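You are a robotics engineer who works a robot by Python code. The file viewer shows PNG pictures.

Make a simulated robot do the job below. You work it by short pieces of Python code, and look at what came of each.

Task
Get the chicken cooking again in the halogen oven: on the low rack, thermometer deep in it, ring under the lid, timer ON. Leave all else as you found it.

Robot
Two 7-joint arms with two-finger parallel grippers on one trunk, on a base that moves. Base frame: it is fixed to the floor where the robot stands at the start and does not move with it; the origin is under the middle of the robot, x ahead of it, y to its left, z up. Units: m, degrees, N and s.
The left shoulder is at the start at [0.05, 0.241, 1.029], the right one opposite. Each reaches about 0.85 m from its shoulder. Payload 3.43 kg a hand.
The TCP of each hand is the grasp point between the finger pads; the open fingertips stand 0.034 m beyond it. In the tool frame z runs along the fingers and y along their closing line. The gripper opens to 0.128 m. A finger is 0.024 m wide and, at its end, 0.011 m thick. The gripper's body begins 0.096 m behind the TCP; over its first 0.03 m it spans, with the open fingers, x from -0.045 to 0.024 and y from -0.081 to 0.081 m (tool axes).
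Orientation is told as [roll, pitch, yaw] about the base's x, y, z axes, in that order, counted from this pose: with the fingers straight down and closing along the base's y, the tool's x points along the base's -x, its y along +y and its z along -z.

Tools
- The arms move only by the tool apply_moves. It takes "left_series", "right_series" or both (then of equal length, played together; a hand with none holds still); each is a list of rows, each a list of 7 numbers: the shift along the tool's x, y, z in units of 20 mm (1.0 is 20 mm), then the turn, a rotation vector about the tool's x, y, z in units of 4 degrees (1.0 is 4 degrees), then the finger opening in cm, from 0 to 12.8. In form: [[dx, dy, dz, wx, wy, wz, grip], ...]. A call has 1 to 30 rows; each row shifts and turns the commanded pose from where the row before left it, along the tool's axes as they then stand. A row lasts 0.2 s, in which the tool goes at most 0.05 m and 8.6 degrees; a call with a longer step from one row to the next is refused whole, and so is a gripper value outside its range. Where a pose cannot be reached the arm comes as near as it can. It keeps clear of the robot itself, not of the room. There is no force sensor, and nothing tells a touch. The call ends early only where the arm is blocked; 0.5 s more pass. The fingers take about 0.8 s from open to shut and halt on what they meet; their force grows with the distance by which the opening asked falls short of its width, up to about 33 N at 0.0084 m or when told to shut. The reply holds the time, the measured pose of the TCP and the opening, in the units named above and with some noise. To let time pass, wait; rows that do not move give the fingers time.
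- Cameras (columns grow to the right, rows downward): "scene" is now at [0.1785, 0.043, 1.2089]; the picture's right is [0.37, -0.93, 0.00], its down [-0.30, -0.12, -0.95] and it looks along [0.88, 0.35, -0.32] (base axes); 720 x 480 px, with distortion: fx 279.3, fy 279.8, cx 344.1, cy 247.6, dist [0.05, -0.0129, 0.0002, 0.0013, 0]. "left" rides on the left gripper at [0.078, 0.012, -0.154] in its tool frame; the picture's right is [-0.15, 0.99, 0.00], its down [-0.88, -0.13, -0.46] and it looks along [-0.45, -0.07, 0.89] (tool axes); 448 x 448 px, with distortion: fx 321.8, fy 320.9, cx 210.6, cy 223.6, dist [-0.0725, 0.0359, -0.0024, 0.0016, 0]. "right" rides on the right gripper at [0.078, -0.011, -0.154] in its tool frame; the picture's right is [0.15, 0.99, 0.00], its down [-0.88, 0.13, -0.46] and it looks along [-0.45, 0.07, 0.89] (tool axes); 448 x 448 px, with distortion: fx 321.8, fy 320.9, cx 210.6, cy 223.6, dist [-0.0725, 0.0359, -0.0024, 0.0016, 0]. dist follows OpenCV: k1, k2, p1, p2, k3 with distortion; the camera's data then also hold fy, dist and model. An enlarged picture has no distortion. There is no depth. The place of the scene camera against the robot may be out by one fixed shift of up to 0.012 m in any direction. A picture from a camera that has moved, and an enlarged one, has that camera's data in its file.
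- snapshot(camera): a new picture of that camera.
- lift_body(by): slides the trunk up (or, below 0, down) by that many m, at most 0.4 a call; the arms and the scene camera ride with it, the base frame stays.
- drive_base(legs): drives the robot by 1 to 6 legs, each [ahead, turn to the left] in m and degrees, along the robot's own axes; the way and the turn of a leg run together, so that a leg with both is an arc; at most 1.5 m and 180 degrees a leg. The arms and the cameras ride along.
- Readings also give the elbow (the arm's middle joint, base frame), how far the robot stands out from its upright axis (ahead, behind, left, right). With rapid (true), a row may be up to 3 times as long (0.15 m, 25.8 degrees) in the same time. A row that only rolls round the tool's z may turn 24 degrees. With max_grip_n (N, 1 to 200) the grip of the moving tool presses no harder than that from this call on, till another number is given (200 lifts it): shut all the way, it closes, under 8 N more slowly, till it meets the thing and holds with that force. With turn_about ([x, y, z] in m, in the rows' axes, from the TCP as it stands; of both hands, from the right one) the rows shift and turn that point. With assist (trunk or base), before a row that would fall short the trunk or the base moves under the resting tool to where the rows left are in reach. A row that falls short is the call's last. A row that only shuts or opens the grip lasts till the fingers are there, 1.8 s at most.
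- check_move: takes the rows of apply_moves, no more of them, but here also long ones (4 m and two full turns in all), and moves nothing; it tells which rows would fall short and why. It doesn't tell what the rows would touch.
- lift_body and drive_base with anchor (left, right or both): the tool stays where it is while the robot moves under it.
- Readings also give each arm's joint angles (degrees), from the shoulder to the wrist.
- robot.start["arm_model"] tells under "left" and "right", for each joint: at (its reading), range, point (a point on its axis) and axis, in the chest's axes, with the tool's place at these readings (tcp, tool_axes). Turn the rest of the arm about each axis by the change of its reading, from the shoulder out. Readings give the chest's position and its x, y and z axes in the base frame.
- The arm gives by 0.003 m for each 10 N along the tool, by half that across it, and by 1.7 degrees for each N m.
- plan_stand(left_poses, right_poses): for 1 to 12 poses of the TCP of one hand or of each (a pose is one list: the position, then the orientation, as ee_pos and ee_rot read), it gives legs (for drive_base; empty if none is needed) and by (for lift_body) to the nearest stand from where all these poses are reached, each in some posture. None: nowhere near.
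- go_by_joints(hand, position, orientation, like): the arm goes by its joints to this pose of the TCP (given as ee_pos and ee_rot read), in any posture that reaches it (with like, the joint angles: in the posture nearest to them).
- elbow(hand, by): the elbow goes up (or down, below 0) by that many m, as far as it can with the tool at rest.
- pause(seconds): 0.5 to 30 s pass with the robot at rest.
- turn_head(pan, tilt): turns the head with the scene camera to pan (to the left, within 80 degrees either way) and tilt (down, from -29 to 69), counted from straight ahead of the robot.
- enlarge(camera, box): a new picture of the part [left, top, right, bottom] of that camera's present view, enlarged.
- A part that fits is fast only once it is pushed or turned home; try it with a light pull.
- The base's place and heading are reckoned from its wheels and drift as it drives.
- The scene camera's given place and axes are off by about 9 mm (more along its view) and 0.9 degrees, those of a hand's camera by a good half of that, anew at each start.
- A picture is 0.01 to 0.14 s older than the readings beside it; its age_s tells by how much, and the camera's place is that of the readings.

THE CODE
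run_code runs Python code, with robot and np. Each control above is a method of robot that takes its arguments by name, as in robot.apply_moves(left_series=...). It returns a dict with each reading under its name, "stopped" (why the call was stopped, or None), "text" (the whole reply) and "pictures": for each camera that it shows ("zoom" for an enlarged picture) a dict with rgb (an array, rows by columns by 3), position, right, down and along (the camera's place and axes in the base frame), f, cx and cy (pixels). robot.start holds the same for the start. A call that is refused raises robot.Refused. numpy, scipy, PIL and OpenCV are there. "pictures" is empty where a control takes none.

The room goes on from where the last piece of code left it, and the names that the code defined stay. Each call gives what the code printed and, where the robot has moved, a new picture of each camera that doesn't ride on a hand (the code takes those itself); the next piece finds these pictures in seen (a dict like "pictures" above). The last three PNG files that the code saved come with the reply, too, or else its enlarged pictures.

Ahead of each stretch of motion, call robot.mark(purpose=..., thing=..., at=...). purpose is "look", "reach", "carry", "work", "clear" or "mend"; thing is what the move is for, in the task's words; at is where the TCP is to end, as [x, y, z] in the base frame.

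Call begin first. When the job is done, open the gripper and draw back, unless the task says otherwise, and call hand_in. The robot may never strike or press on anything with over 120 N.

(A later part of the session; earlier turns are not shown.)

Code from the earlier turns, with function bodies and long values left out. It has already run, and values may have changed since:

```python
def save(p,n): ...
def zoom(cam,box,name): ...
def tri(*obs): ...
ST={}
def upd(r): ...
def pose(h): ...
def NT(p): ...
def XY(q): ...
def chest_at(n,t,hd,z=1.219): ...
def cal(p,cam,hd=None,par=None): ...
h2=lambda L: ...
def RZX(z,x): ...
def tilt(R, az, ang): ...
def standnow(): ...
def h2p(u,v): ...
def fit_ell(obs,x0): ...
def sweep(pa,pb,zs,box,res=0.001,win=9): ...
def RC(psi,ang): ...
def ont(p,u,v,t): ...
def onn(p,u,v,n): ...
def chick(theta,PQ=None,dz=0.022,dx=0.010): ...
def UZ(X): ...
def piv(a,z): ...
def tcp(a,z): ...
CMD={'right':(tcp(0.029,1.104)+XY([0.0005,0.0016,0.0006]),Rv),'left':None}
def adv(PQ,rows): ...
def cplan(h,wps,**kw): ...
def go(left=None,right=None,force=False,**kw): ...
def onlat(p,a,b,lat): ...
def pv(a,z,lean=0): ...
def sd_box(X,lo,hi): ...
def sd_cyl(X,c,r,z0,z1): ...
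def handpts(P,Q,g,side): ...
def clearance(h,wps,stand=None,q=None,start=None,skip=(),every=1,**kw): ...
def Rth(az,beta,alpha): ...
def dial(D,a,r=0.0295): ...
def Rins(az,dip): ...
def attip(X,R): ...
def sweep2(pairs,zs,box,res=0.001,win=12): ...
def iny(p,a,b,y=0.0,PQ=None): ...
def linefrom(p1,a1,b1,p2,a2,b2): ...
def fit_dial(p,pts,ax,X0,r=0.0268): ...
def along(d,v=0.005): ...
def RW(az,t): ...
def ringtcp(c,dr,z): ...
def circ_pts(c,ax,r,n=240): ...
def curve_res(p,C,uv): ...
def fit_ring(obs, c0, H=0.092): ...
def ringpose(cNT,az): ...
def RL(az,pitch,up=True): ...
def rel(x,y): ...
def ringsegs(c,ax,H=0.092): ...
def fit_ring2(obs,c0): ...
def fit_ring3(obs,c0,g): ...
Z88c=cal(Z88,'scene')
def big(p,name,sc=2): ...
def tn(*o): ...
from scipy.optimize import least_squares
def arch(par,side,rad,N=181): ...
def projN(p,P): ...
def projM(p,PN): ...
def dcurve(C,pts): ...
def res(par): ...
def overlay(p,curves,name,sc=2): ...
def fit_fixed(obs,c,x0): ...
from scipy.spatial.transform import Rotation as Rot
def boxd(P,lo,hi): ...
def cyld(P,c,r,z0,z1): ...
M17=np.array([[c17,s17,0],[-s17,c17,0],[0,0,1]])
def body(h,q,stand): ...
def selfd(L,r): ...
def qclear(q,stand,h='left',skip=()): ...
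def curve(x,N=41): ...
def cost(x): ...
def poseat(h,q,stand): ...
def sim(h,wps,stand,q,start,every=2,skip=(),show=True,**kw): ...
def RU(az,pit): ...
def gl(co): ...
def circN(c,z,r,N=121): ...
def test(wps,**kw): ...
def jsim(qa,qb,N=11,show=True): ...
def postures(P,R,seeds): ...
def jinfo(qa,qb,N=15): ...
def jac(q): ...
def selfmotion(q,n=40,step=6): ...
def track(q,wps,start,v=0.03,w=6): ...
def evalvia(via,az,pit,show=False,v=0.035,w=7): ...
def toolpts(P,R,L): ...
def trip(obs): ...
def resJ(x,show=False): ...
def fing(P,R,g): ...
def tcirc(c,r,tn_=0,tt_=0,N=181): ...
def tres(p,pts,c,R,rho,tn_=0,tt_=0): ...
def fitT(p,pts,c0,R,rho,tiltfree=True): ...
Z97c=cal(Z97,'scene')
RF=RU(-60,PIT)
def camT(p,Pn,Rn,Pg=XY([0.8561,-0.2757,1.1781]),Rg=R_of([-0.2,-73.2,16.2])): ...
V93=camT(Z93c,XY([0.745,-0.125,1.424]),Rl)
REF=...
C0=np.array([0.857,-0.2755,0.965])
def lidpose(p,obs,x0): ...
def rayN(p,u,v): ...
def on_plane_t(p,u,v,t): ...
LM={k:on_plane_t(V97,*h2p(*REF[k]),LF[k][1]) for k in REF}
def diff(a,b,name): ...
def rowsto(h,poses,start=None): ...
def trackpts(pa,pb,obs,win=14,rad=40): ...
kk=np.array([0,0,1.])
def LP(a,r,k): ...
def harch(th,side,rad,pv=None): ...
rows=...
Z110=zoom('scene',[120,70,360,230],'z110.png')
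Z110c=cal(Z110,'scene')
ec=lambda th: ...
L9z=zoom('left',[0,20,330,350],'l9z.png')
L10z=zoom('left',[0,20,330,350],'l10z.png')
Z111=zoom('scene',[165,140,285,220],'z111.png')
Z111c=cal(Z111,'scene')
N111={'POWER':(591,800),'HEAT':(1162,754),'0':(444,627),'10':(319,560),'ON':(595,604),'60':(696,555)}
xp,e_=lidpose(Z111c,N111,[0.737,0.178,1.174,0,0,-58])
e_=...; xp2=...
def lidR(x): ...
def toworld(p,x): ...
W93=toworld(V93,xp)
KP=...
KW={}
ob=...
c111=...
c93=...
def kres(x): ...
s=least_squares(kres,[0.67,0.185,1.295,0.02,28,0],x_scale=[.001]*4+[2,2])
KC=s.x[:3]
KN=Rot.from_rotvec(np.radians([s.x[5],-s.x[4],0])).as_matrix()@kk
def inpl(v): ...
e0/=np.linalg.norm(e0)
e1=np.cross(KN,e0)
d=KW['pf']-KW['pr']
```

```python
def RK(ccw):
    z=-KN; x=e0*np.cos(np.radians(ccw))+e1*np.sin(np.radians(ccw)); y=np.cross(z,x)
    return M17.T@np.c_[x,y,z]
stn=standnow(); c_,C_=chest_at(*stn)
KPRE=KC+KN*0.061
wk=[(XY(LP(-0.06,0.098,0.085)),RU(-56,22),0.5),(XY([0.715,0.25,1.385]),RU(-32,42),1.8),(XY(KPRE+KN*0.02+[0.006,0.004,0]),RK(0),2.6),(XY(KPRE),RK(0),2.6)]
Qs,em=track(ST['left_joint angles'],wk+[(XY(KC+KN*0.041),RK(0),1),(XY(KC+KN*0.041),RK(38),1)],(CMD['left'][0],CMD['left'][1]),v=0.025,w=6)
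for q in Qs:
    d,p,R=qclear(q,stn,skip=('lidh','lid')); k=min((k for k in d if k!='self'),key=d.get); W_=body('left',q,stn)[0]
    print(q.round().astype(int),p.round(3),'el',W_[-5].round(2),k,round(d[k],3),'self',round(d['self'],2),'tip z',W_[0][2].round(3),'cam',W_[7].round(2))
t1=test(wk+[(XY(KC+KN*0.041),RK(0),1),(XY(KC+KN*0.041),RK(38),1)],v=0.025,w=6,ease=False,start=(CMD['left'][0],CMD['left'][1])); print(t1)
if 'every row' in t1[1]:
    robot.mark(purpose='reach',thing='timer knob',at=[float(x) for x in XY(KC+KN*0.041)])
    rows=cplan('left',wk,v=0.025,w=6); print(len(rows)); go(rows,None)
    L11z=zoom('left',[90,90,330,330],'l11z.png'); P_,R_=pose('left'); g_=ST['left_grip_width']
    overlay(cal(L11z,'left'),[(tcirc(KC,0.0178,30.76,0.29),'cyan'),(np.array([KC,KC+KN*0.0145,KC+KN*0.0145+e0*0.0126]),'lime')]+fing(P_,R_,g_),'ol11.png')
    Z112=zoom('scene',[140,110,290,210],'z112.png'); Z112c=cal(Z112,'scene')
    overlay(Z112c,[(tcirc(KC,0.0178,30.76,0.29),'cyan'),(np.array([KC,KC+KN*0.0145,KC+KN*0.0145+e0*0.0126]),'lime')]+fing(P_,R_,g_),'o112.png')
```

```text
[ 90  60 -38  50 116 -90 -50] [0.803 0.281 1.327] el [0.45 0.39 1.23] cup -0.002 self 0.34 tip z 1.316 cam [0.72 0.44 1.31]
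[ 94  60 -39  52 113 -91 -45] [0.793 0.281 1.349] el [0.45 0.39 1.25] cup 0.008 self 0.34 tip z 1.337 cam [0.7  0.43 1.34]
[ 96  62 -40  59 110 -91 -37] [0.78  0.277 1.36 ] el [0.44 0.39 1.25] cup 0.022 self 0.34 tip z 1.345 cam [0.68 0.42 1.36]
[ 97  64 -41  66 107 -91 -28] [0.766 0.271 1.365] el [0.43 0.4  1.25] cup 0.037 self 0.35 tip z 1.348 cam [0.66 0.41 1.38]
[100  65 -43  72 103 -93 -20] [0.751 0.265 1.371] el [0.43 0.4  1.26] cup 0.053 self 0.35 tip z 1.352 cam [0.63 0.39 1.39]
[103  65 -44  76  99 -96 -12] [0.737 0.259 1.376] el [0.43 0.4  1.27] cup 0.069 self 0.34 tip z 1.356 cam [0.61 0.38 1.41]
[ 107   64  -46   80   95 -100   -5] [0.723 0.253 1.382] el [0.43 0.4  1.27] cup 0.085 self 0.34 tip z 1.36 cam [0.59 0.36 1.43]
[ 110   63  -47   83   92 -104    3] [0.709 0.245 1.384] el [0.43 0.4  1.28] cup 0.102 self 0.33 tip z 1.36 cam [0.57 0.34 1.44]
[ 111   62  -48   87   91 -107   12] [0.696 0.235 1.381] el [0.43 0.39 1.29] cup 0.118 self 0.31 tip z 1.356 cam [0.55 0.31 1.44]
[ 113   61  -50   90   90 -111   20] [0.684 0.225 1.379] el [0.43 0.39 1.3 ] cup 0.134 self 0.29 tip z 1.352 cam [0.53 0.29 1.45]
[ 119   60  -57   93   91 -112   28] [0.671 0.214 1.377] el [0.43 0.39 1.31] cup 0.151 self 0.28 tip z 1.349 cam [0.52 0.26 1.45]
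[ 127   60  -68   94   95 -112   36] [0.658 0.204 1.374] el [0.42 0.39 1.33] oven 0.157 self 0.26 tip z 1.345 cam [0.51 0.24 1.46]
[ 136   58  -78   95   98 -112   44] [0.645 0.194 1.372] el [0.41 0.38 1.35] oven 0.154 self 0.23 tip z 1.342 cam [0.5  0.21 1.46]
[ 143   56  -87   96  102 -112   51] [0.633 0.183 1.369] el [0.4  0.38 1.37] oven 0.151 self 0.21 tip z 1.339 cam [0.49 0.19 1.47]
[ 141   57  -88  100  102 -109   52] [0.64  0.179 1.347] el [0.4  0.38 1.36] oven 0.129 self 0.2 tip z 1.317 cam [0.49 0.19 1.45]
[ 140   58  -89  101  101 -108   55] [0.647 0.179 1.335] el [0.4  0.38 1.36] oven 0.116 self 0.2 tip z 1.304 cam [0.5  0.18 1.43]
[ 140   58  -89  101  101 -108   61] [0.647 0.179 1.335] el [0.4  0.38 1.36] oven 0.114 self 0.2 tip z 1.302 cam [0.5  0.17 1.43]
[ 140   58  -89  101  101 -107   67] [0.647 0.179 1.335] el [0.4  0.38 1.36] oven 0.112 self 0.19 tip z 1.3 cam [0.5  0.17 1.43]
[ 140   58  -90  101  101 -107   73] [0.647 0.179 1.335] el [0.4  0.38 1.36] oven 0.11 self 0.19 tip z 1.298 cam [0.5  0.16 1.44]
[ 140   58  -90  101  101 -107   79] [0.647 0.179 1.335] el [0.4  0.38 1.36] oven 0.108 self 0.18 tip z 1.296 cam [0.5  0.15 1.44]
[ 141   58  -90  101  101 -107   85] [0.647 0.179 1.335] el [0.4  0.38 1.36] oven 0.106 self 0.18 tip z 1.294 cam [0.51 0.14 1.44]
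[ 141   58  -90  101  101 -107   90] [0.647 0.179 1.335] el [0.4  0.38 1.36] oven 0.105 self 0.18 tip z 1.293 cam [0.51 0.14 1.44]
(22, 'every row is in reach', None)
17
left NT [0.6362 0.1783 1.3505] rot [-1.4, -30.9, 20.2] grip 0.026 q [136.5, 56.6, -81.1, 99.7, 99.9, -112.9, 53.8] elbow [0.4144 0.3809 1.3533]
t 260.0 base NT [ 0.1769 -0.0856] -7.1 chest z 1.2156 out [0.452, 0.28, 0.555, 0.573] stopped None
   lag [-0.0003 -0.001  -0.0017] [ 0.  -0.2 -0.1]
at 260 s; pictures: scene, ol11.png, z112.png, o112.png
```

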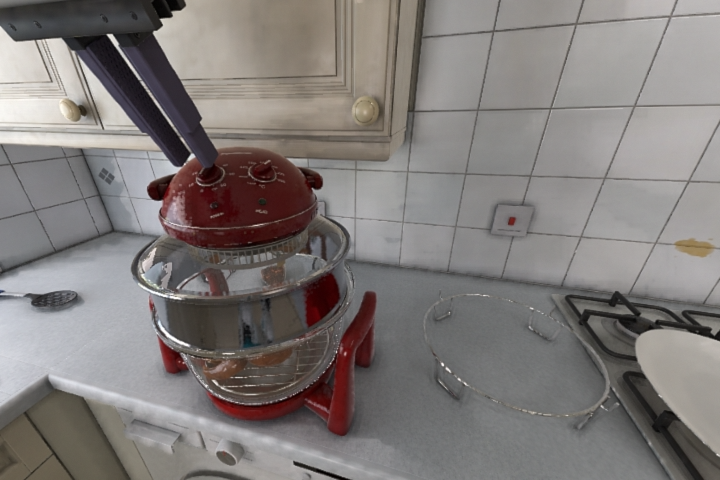

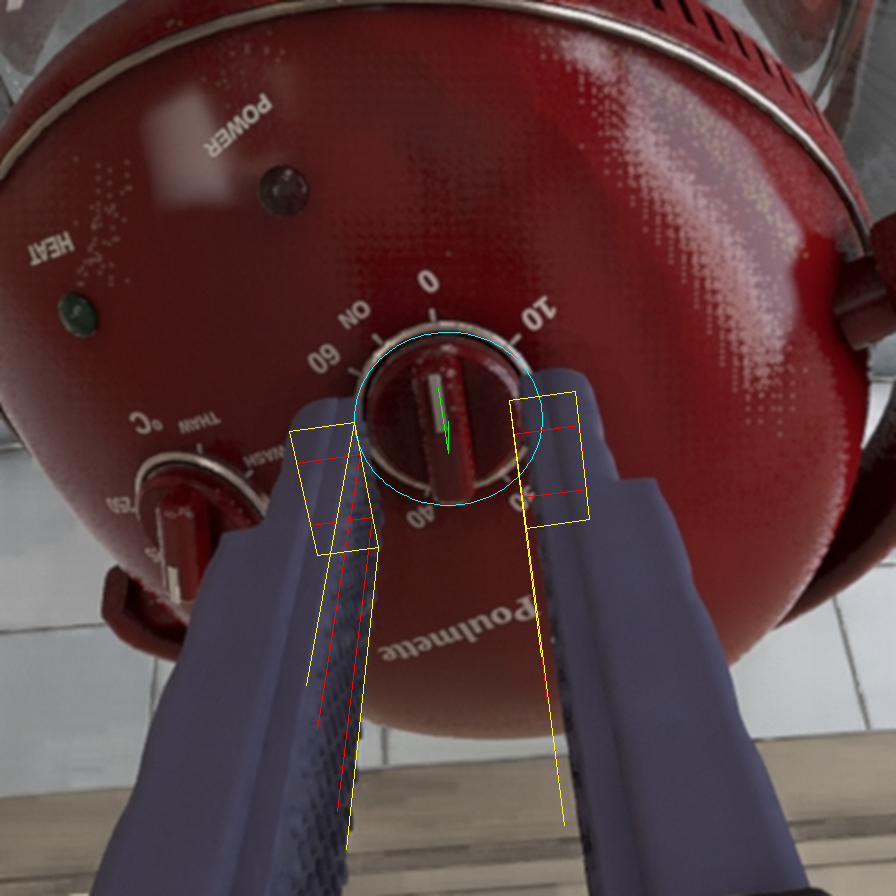

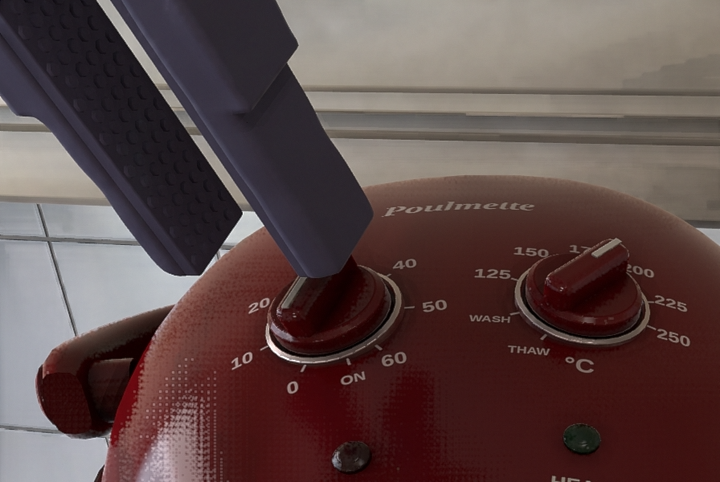

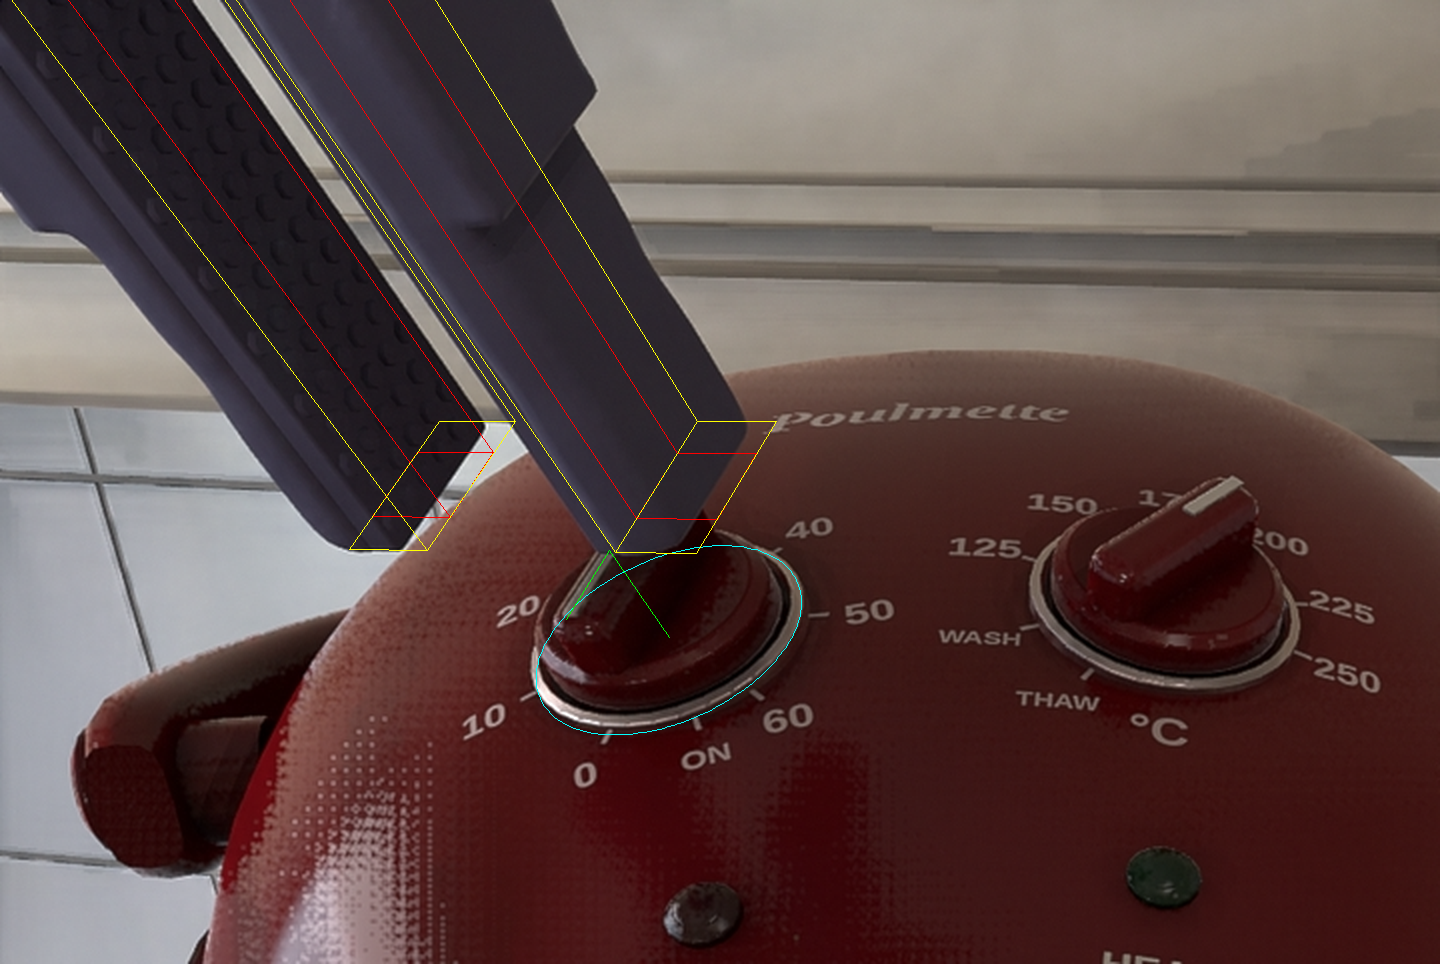

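```python
KG=KC+np.array([0.0022,-0.0018,0.0003])+KN*0.0415+np.array([0.0003,0.0008,0.0012])
rows=cplan('left',[(XY(KG),RK(0),2.0)],v=0.007,w=4); print(len(rows)); go(rows,None)
Z113=zoom('scene',[140,110,290,210],'z113.png')
lag=NT(pose('left')[0])-KG; print(lag)
if np.linalg.norm(lag)<0.004:
    go([[0,0,0,0,0,0,0]],None,force=True,max_grip_n=15)
    L12z=zoom('left',[90,90,330,330],'l12z.png')
    if 0.004<ST['left_grip_width']<0.014:
        robot.mark(purpose='work',thing='timer knob',at=[float(x) for x in XY(KG)])
        rows=rowsto('left',[(XY(KG),RK(3),0,1),(XY(KG),RK(33),0,6),(XY(KG),RK(36),0,1)]); go(rows,None)
        L13z=zoom('left',[90,90,330,330],'l13z.png')
        Z114=zoom('scene',[140,110,290,230],'z114.png')
```

```text
5
left NT [0.6485 0.1775 1.3363] rot [-1.3, -30.8, 20.3] grip 0.0241 q [138.0, 57.2, -86.4, 100.1, 99.9, -108.9, 53.1] elbow [0.4073 0.3817 1.354 ]
t 261.6 base NT [ 0.1769 -0.0856] -7.1 chest z 1.216 out [0.465, 0.28, 0.555, 0.574] stopped None
   lag [-0.0005 -0.0008 -0.0006] [-0.1 -0.1 -0.2]
[-0.0005 -0.0008 -0.0006]
left NT [0.6485 0.1778 1.3363] rot [-1.3, -30.8, 20.3] grip 0.0086 q [138.0, 57.2, -86.4, 100.1, 99.8, -108.9, 53.1] elbow [0.4073 0.3817 1.354 ]
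t 262.8 base NT [ 0.1769 -0.0856] -7.1 chest z 1.216 out [0.464, 0.28, 0.555, 0.574] stopped None
   lag [-0.0005 -0.0006 -0.0006] [-0.1 -0.1 -0.2]
left NT [0.6486 0.1776 1.3364] rot [-19.8, -24.2, 59.7] grip 0.0086 q [138.9, 57.4, -87.9, 100.8, 100.1, -108.1, 88.7] elbow [0.4073 0.3827 1.3556]
t 264.8 base NT [ 0.1769 -0.0856] -7.1 chest z 1.2179 out [0.468, 0.28, 0.555, 0.573] stopped None
   lag [-0.0004 -0.0007 -0.0005] [-0.3 -0.4  0.4]
at 265 s; pictures: scene, l12z.png, l13z.png, z114.png
```

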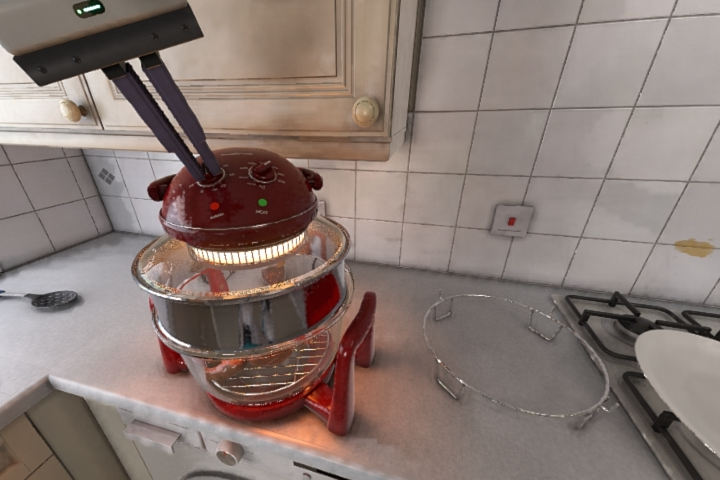

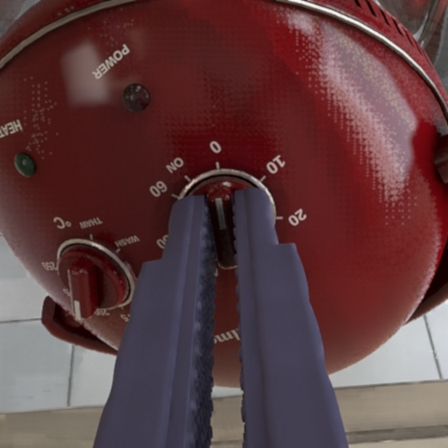

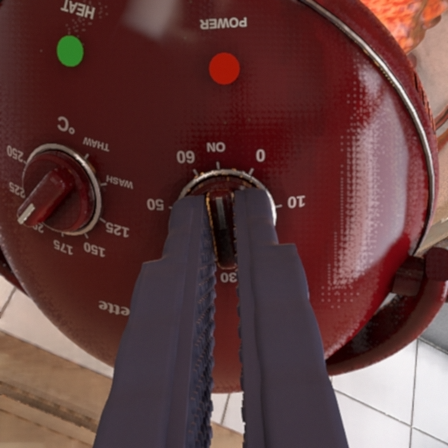

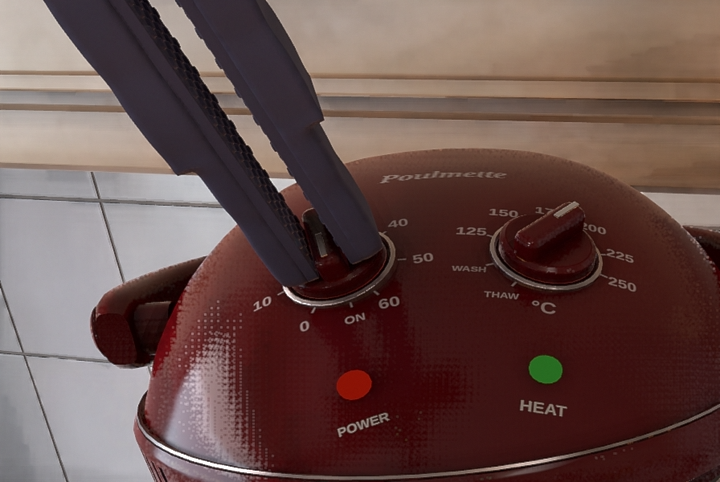

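```python
END=np.array([0.53,0.36,1.36])
wr=[(XY(KG+KN*0.035),RK(36),3.5),(XY([0.585,0.25,1.385]),M17.T@Rot.from_euler('z',10,degrees=True).as_matrix()@Rot.from_euler('y',-10,degrees=True).as_matrix()@M17@RK(22),6),(XY(END),RU(10,35),8)]
t1=test(wr,v=0.025,w=6,ease=False,start=(CMD['left'][0],CMD['left'][1])); print(t1)
stn=standnow(); c_,C_=chest_at(*stn)
Qs,em=track(ST['left_joint angles'],wr,(CMD['left'][0],CMD['left'][1]),v=0.03,w=7)
for q in Qs:
    d,p,R=qclear(q,stn,skip=('lidh','lid')); k=min((k for k in d if k!='self'),key=d.get); W_=body('left',q,stn)[0]
    print(q.round().astype(int),p.round(3),'el',W_[-5].round(2),k,round(d[k],3),'self',round(d['self'],2))
if 'every row' in t1[1]:
    robot.mark(purpose='clear',thing='timer knob',at=[float(x) for x in XY(END)])
    go([[0,0,0,0,0,0,2.6]],None,force=True,max_grip_n=200)
    print(ST['left_grip_width'])
    if ST['left_grip_width']>0.018:
        go(cplan('left',wr,v=0.025,w=6),None)
        Z115=zoom('scene',[165,140,285,220],'z115.png')
        Z116=zoom('scene',[110,230,390,430],'z116.png'); big(Z116,'a116.png')
        r=robot.snapshot(camera='left'); save(r['pictures']['left'],'l14.png')
```

```text
(10, 'left hand would fall short: row 8, 9, 10 (row 8: joint 1, 6 at its end (1 is at the shoulder); short by 0.01 m and 2.0 degrees; another posture of the arm reaches the las', array([0.552, 0.317, 1.37 ]))
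[ 141   56  -87   98  102 -111   88] [0.635 0.178 1.361] el [0.4  0.38 1.37] oven 0.131 self 0.18
[ 147   58  -90   99  102 -112   86] [0.621 0.195 1.371] el [0.39 0.39 1.37] oven 0.142 self 0.18
[ 153   61  -94  103  102 -112   83] [0.606 0.217 1.377] el [0.36 0.4  1.37] oven 0.15 self 0.18
[ 161   64 -100  106  101 -112   79] [0.591 0.24  1.382] el [0.34 0.41 1.36] oven 0.157 self 0.19
[ 167   69 -104  109   99 -112   73] [0.579 0.263 1.382] el [0.32 0.42 1.34] oven 0.161 self 0.2
[ 167   76 -101  114   95 -112   64] [0.573 0.286 1.375] el [0.32 0.44 1.31] oven 0.16 self 0.21
[ 167   82  -98  117   92 -112   55] [0.565 0.309 1.368] el [0.31 0.45 1.28] oven 0.164 self 0.24
[ 167   89  -94  120   89 -112   44] [0.554 0.334 1.363] el [0.3  0.45 1.24] oven 0.16 self 0.25
[  97   96  -23  120   91 -112   35] [0.53 0.36 1.36] el [0.27 0.46 1.23] oven 0.161 self 0.26
at 265 s; pictures: scene
```

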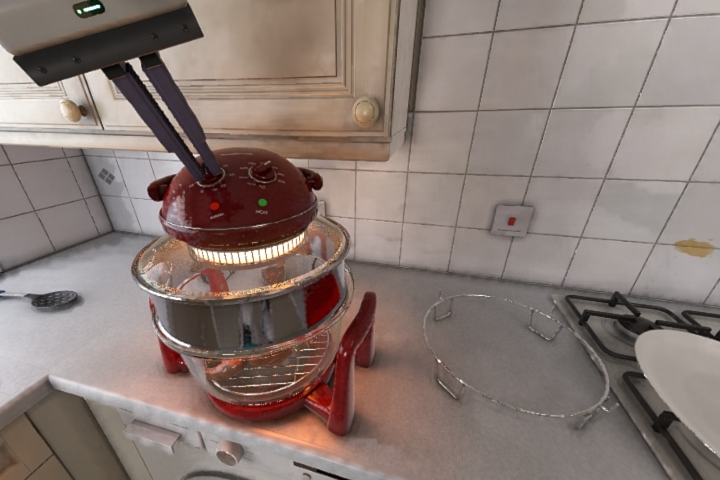

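```python
END=np.array([0.575,0.39,1.43])
Rmid=(Rot.from_matrix(RK(36))*Rot.from_rotvec(0.45*Rot.from_matrix(RK(36).T@RU(5,15)).as_rotvec())).as_matrix()
wr=[(XY(KG+KN*0.035),RK(36),3.5),(XY([0.605,0.27,1.405]),Rmid,6),(XY(END),RU(5,15),8)]
t1=test(wr,v=0.025,w=6,ease=False,start=(CMD['left'][0],CMD['left'][1])); print(t1)
Qs,em=track(ST['left_joint angles'],wr,(CMD['left'][0],CMD['left'][1]),v=0.03,w=7)
for q in Qs:
    d,p,R=qclear(q,stn,skip=('lidh','lid')); k=min((k for k in d if k!='self'),key=d.get); W_=body('left',q,stn)[0]
    print(q.round().astype(int),p.round(3),'el',W_[-5].round(2),k,round(d[k],3),'self',round(d['self'],2))
if 'every row' in t1[1]:
    robot.mark(purpose='clear',thing='timer knob',at=[float(x) for x in XY(END)])
    go([[0,0,0,0,0,0,2.6]],None,force=True,max_grip_n=200)
    print(ST['left_grip_width'])
    if ST['left_grip_width']>0.018:
        go(cplan('left',wr,v=0.025,w=6),None)
        Z115=zoom('scene',[165,140,285,220],'z115.png')
        Z116=zoom('scene',[110,230,390,430],'z116.png')
        r=robot.snapshot(camera='left'); save(r['pictures']['left'],'l14.png')
```

```text
(11, 'every row is in reach', None)
[ 141   56  -87   98  102 -111   88] [0.635 0.178 1.361] el [0.4  0.38 1.37] oven 0.131 self 0.18
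[ 145   58  -87   99  100 -112   84] [0.626 0.195 1.374] el [0.39 0.38 1.37] oven 0.146 self 0.18
[ 147   62  -87  102   97 -112   78] [0.62  0.219 1.384] el [0.38 0.4  1.36] oven 0.158 self 0.19
[ 149   66  -86  105   93 -112   72] [0.613 0.242 1.393] el [0.36 0.41 1.34] oven 0.17 self 0.2
[ 151   70  -85  108   90 -111   65] [0.606 0.265 1.403] el [0.35 0.42 1.33] oven 0.183 self 0.21
[ 152   75  -84  111   87 -109   57] [0.6   0.29  1.409] el [0.34 0.43 1.31] oven 0.195 self 0.23
[ 153   80  -83  113   84 -107   49] [0.594 0.315 1.414] el [0.32 0.44 1.28] oven 0.208 self 0.25
[ 154   85  -82  114   82 -104   40] [0.587 0.34  1.42 ] el [0.31 0.45 1.26] oven 0.222 self 0.26
[ 155   91  -81  115   81 -100   31] [0.581 0.365 1.425] el [0.3  0.45 1.23] oven 0.228 self 0.28
[156  96 -80 114  80 -95  22] [0.575 0.39  1.43 ] el [0.29 0.46 1.21] oven 0.237 self 0.3
left NT [0.6485 0.1778 1.3363] rot [-20.4, -23.9, 60.2] grip 0.0255 q [138.9, 57.6, -87.8, 100.8, 100.1, -108.0, 89.2] elbow [0.4082 0.3828 1.3555]
t 265.5 base NT [ 0.1769 -0.0856] -7.1 chest z 1.2179 out [0.474, 0.28, 0.555, 0.573] stopped None
   lag [-0.0005 -0.0006 -0.0006] [ 0.1 -0.2 -0.1]
0.0255
left NT [0.5721 0.39   1.4296] rot [-0.4, -75.2, 22.7] grip 0.0796 q [149.0, 96.0, -73.1, 115.1, 80.7, -94.3, 22.3] elbow [0.2849 0.4588 1.2075]
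t 268.6 base NT [ 0.1769 -0.0856] -7.1 chest z 1.2179 out [0.38, 0.28, 0.609, 0.573] stopped None
   lag [-0.0029 -0.     -0.0004] [-0.3 -0.2 -0.2]
at 269 s; pictures: scene, z115.png, z116.png, l14.png
```

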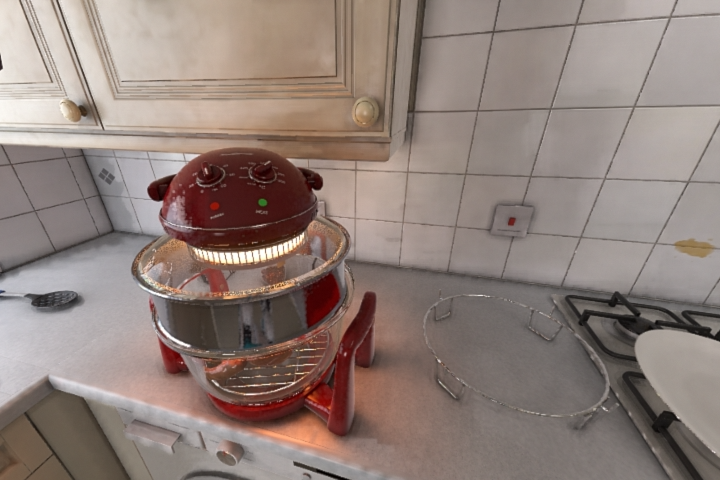

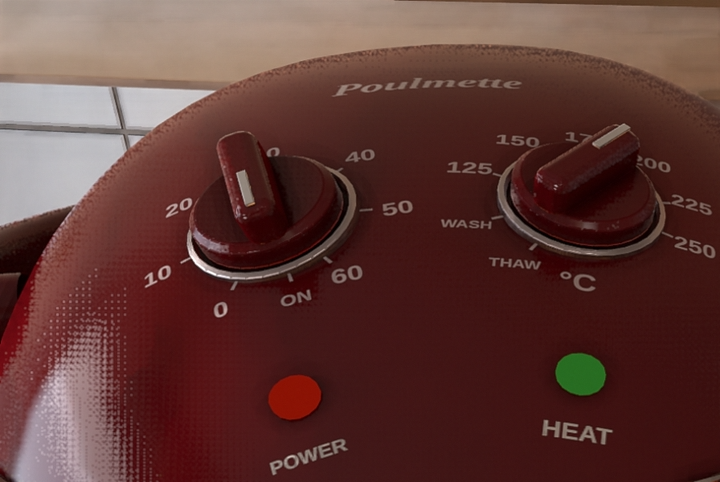

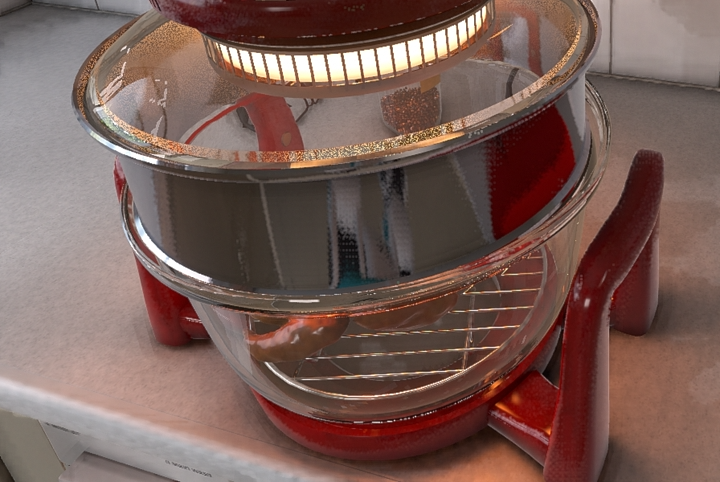

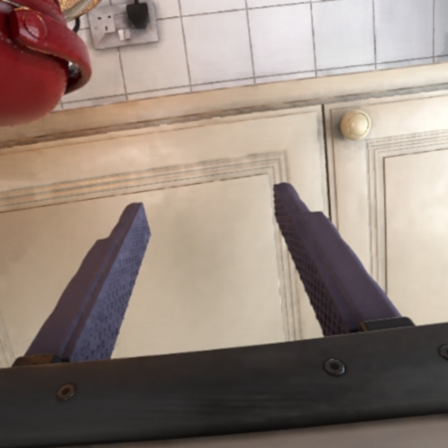

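```python
r=robot.pause(seconds=5); upd(r)
Z117=zoom('scene',[120,70,360,230],'z117.png'); Z117c=cal(Z117,'scene')
ob=trackpts(Z110c,Z117c,{k:tuple(2*projM(Z110c,(xp2[:3]+lidR(xp2)@(LM[k]-C0))[None])[0]+0.5) for k in ('0','10','ON','60','pl','pr')},rad=20)
print(len(ob),lidpose(Z117c,ob,[0.737,0.178,1.18,0,0,-58]))
Z118=zoom('scene',[120,180,390,360],'z118.png'); Z118c=cal(Z118,'scene'); big(Z118c,'a118.png')
Z119=zoom('scene',[190,240,340,340],'z119.png')
Lf=zoom('left',[0,0,180,130],'lf.png')
print(ST['left_grip_width'],ST['right_grip_width'])
```

```text
6 (array([  0.7378,   0.1819,   1.174 ,   0.6287,   0.8373, -58.3097]), 0.05)
0.0796 0.09
at 274 s; pictures: scene, a118.png, z119.png, lf.png
```

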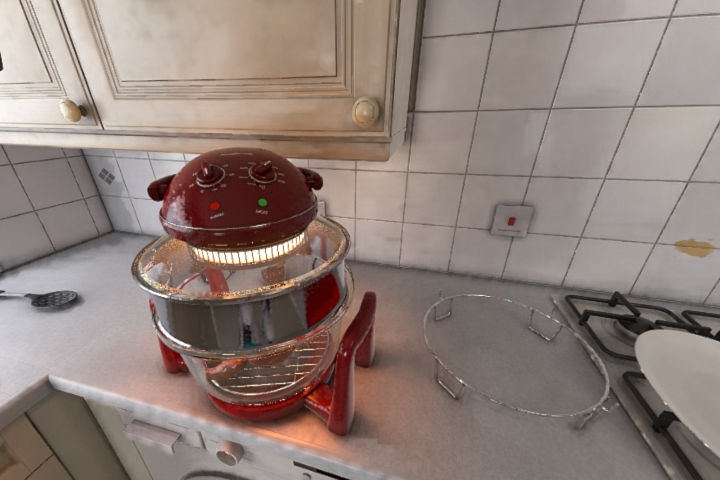

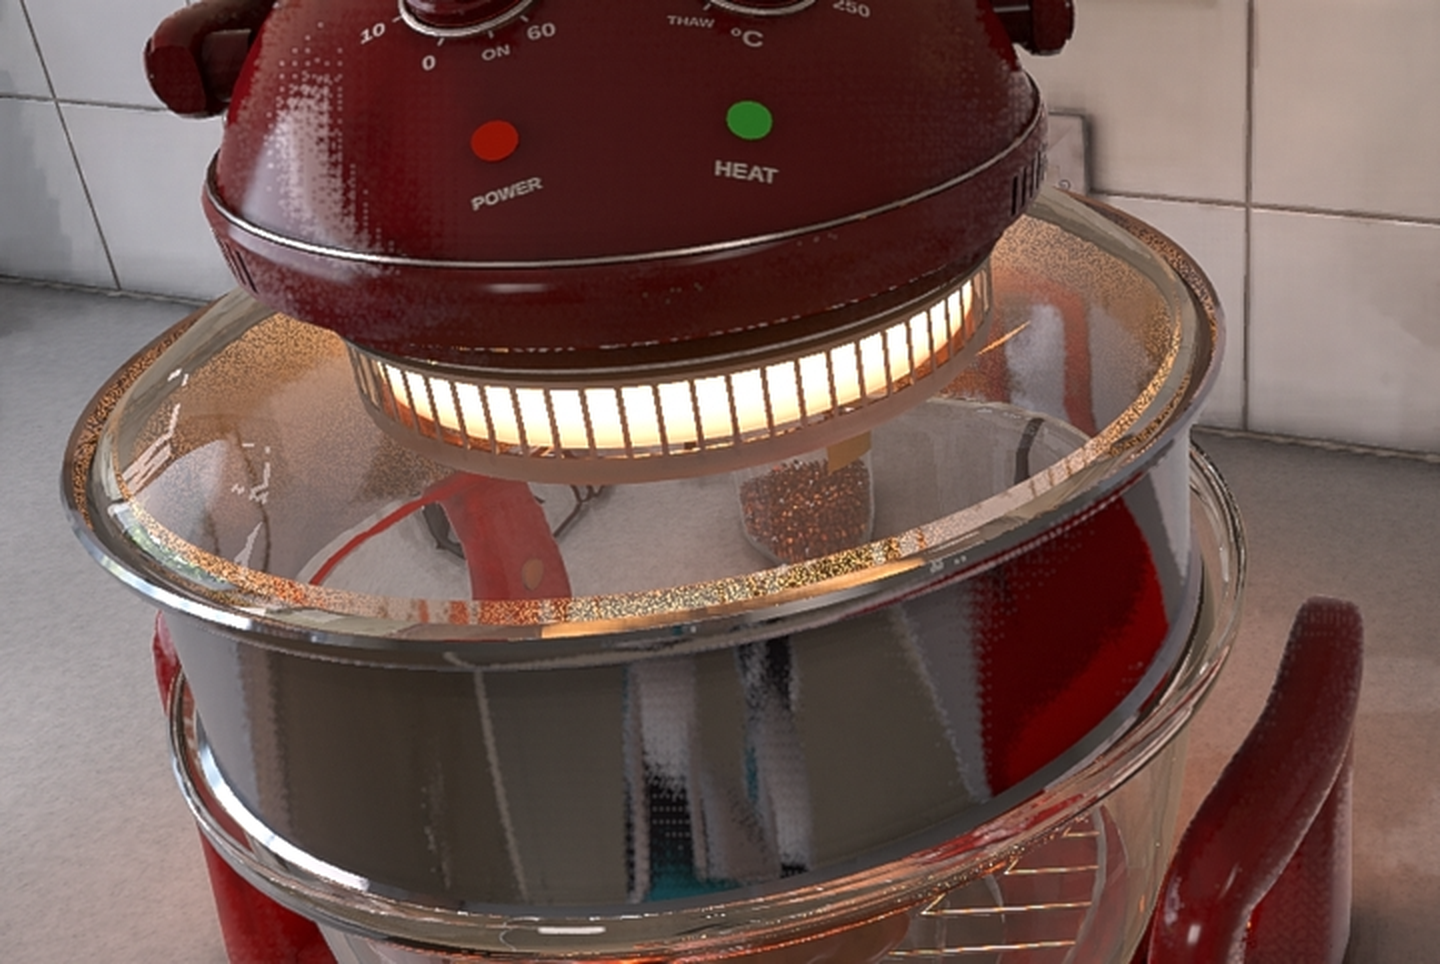

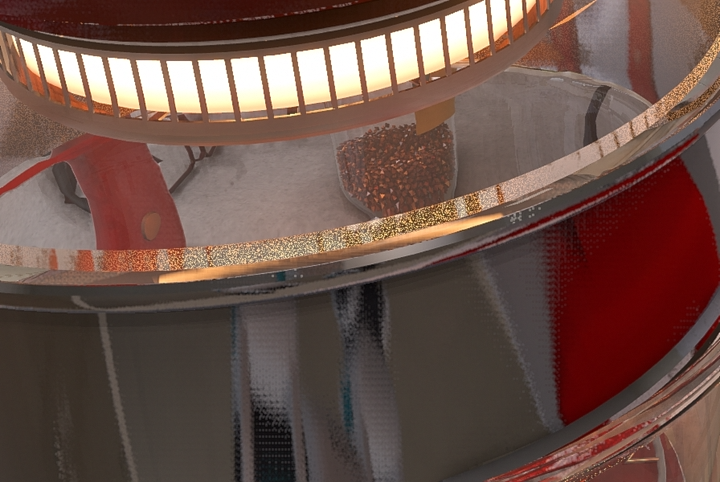

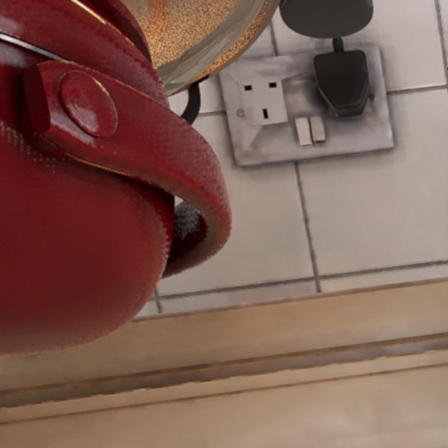

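Request:
hand_in()

```text
Handed in.
```

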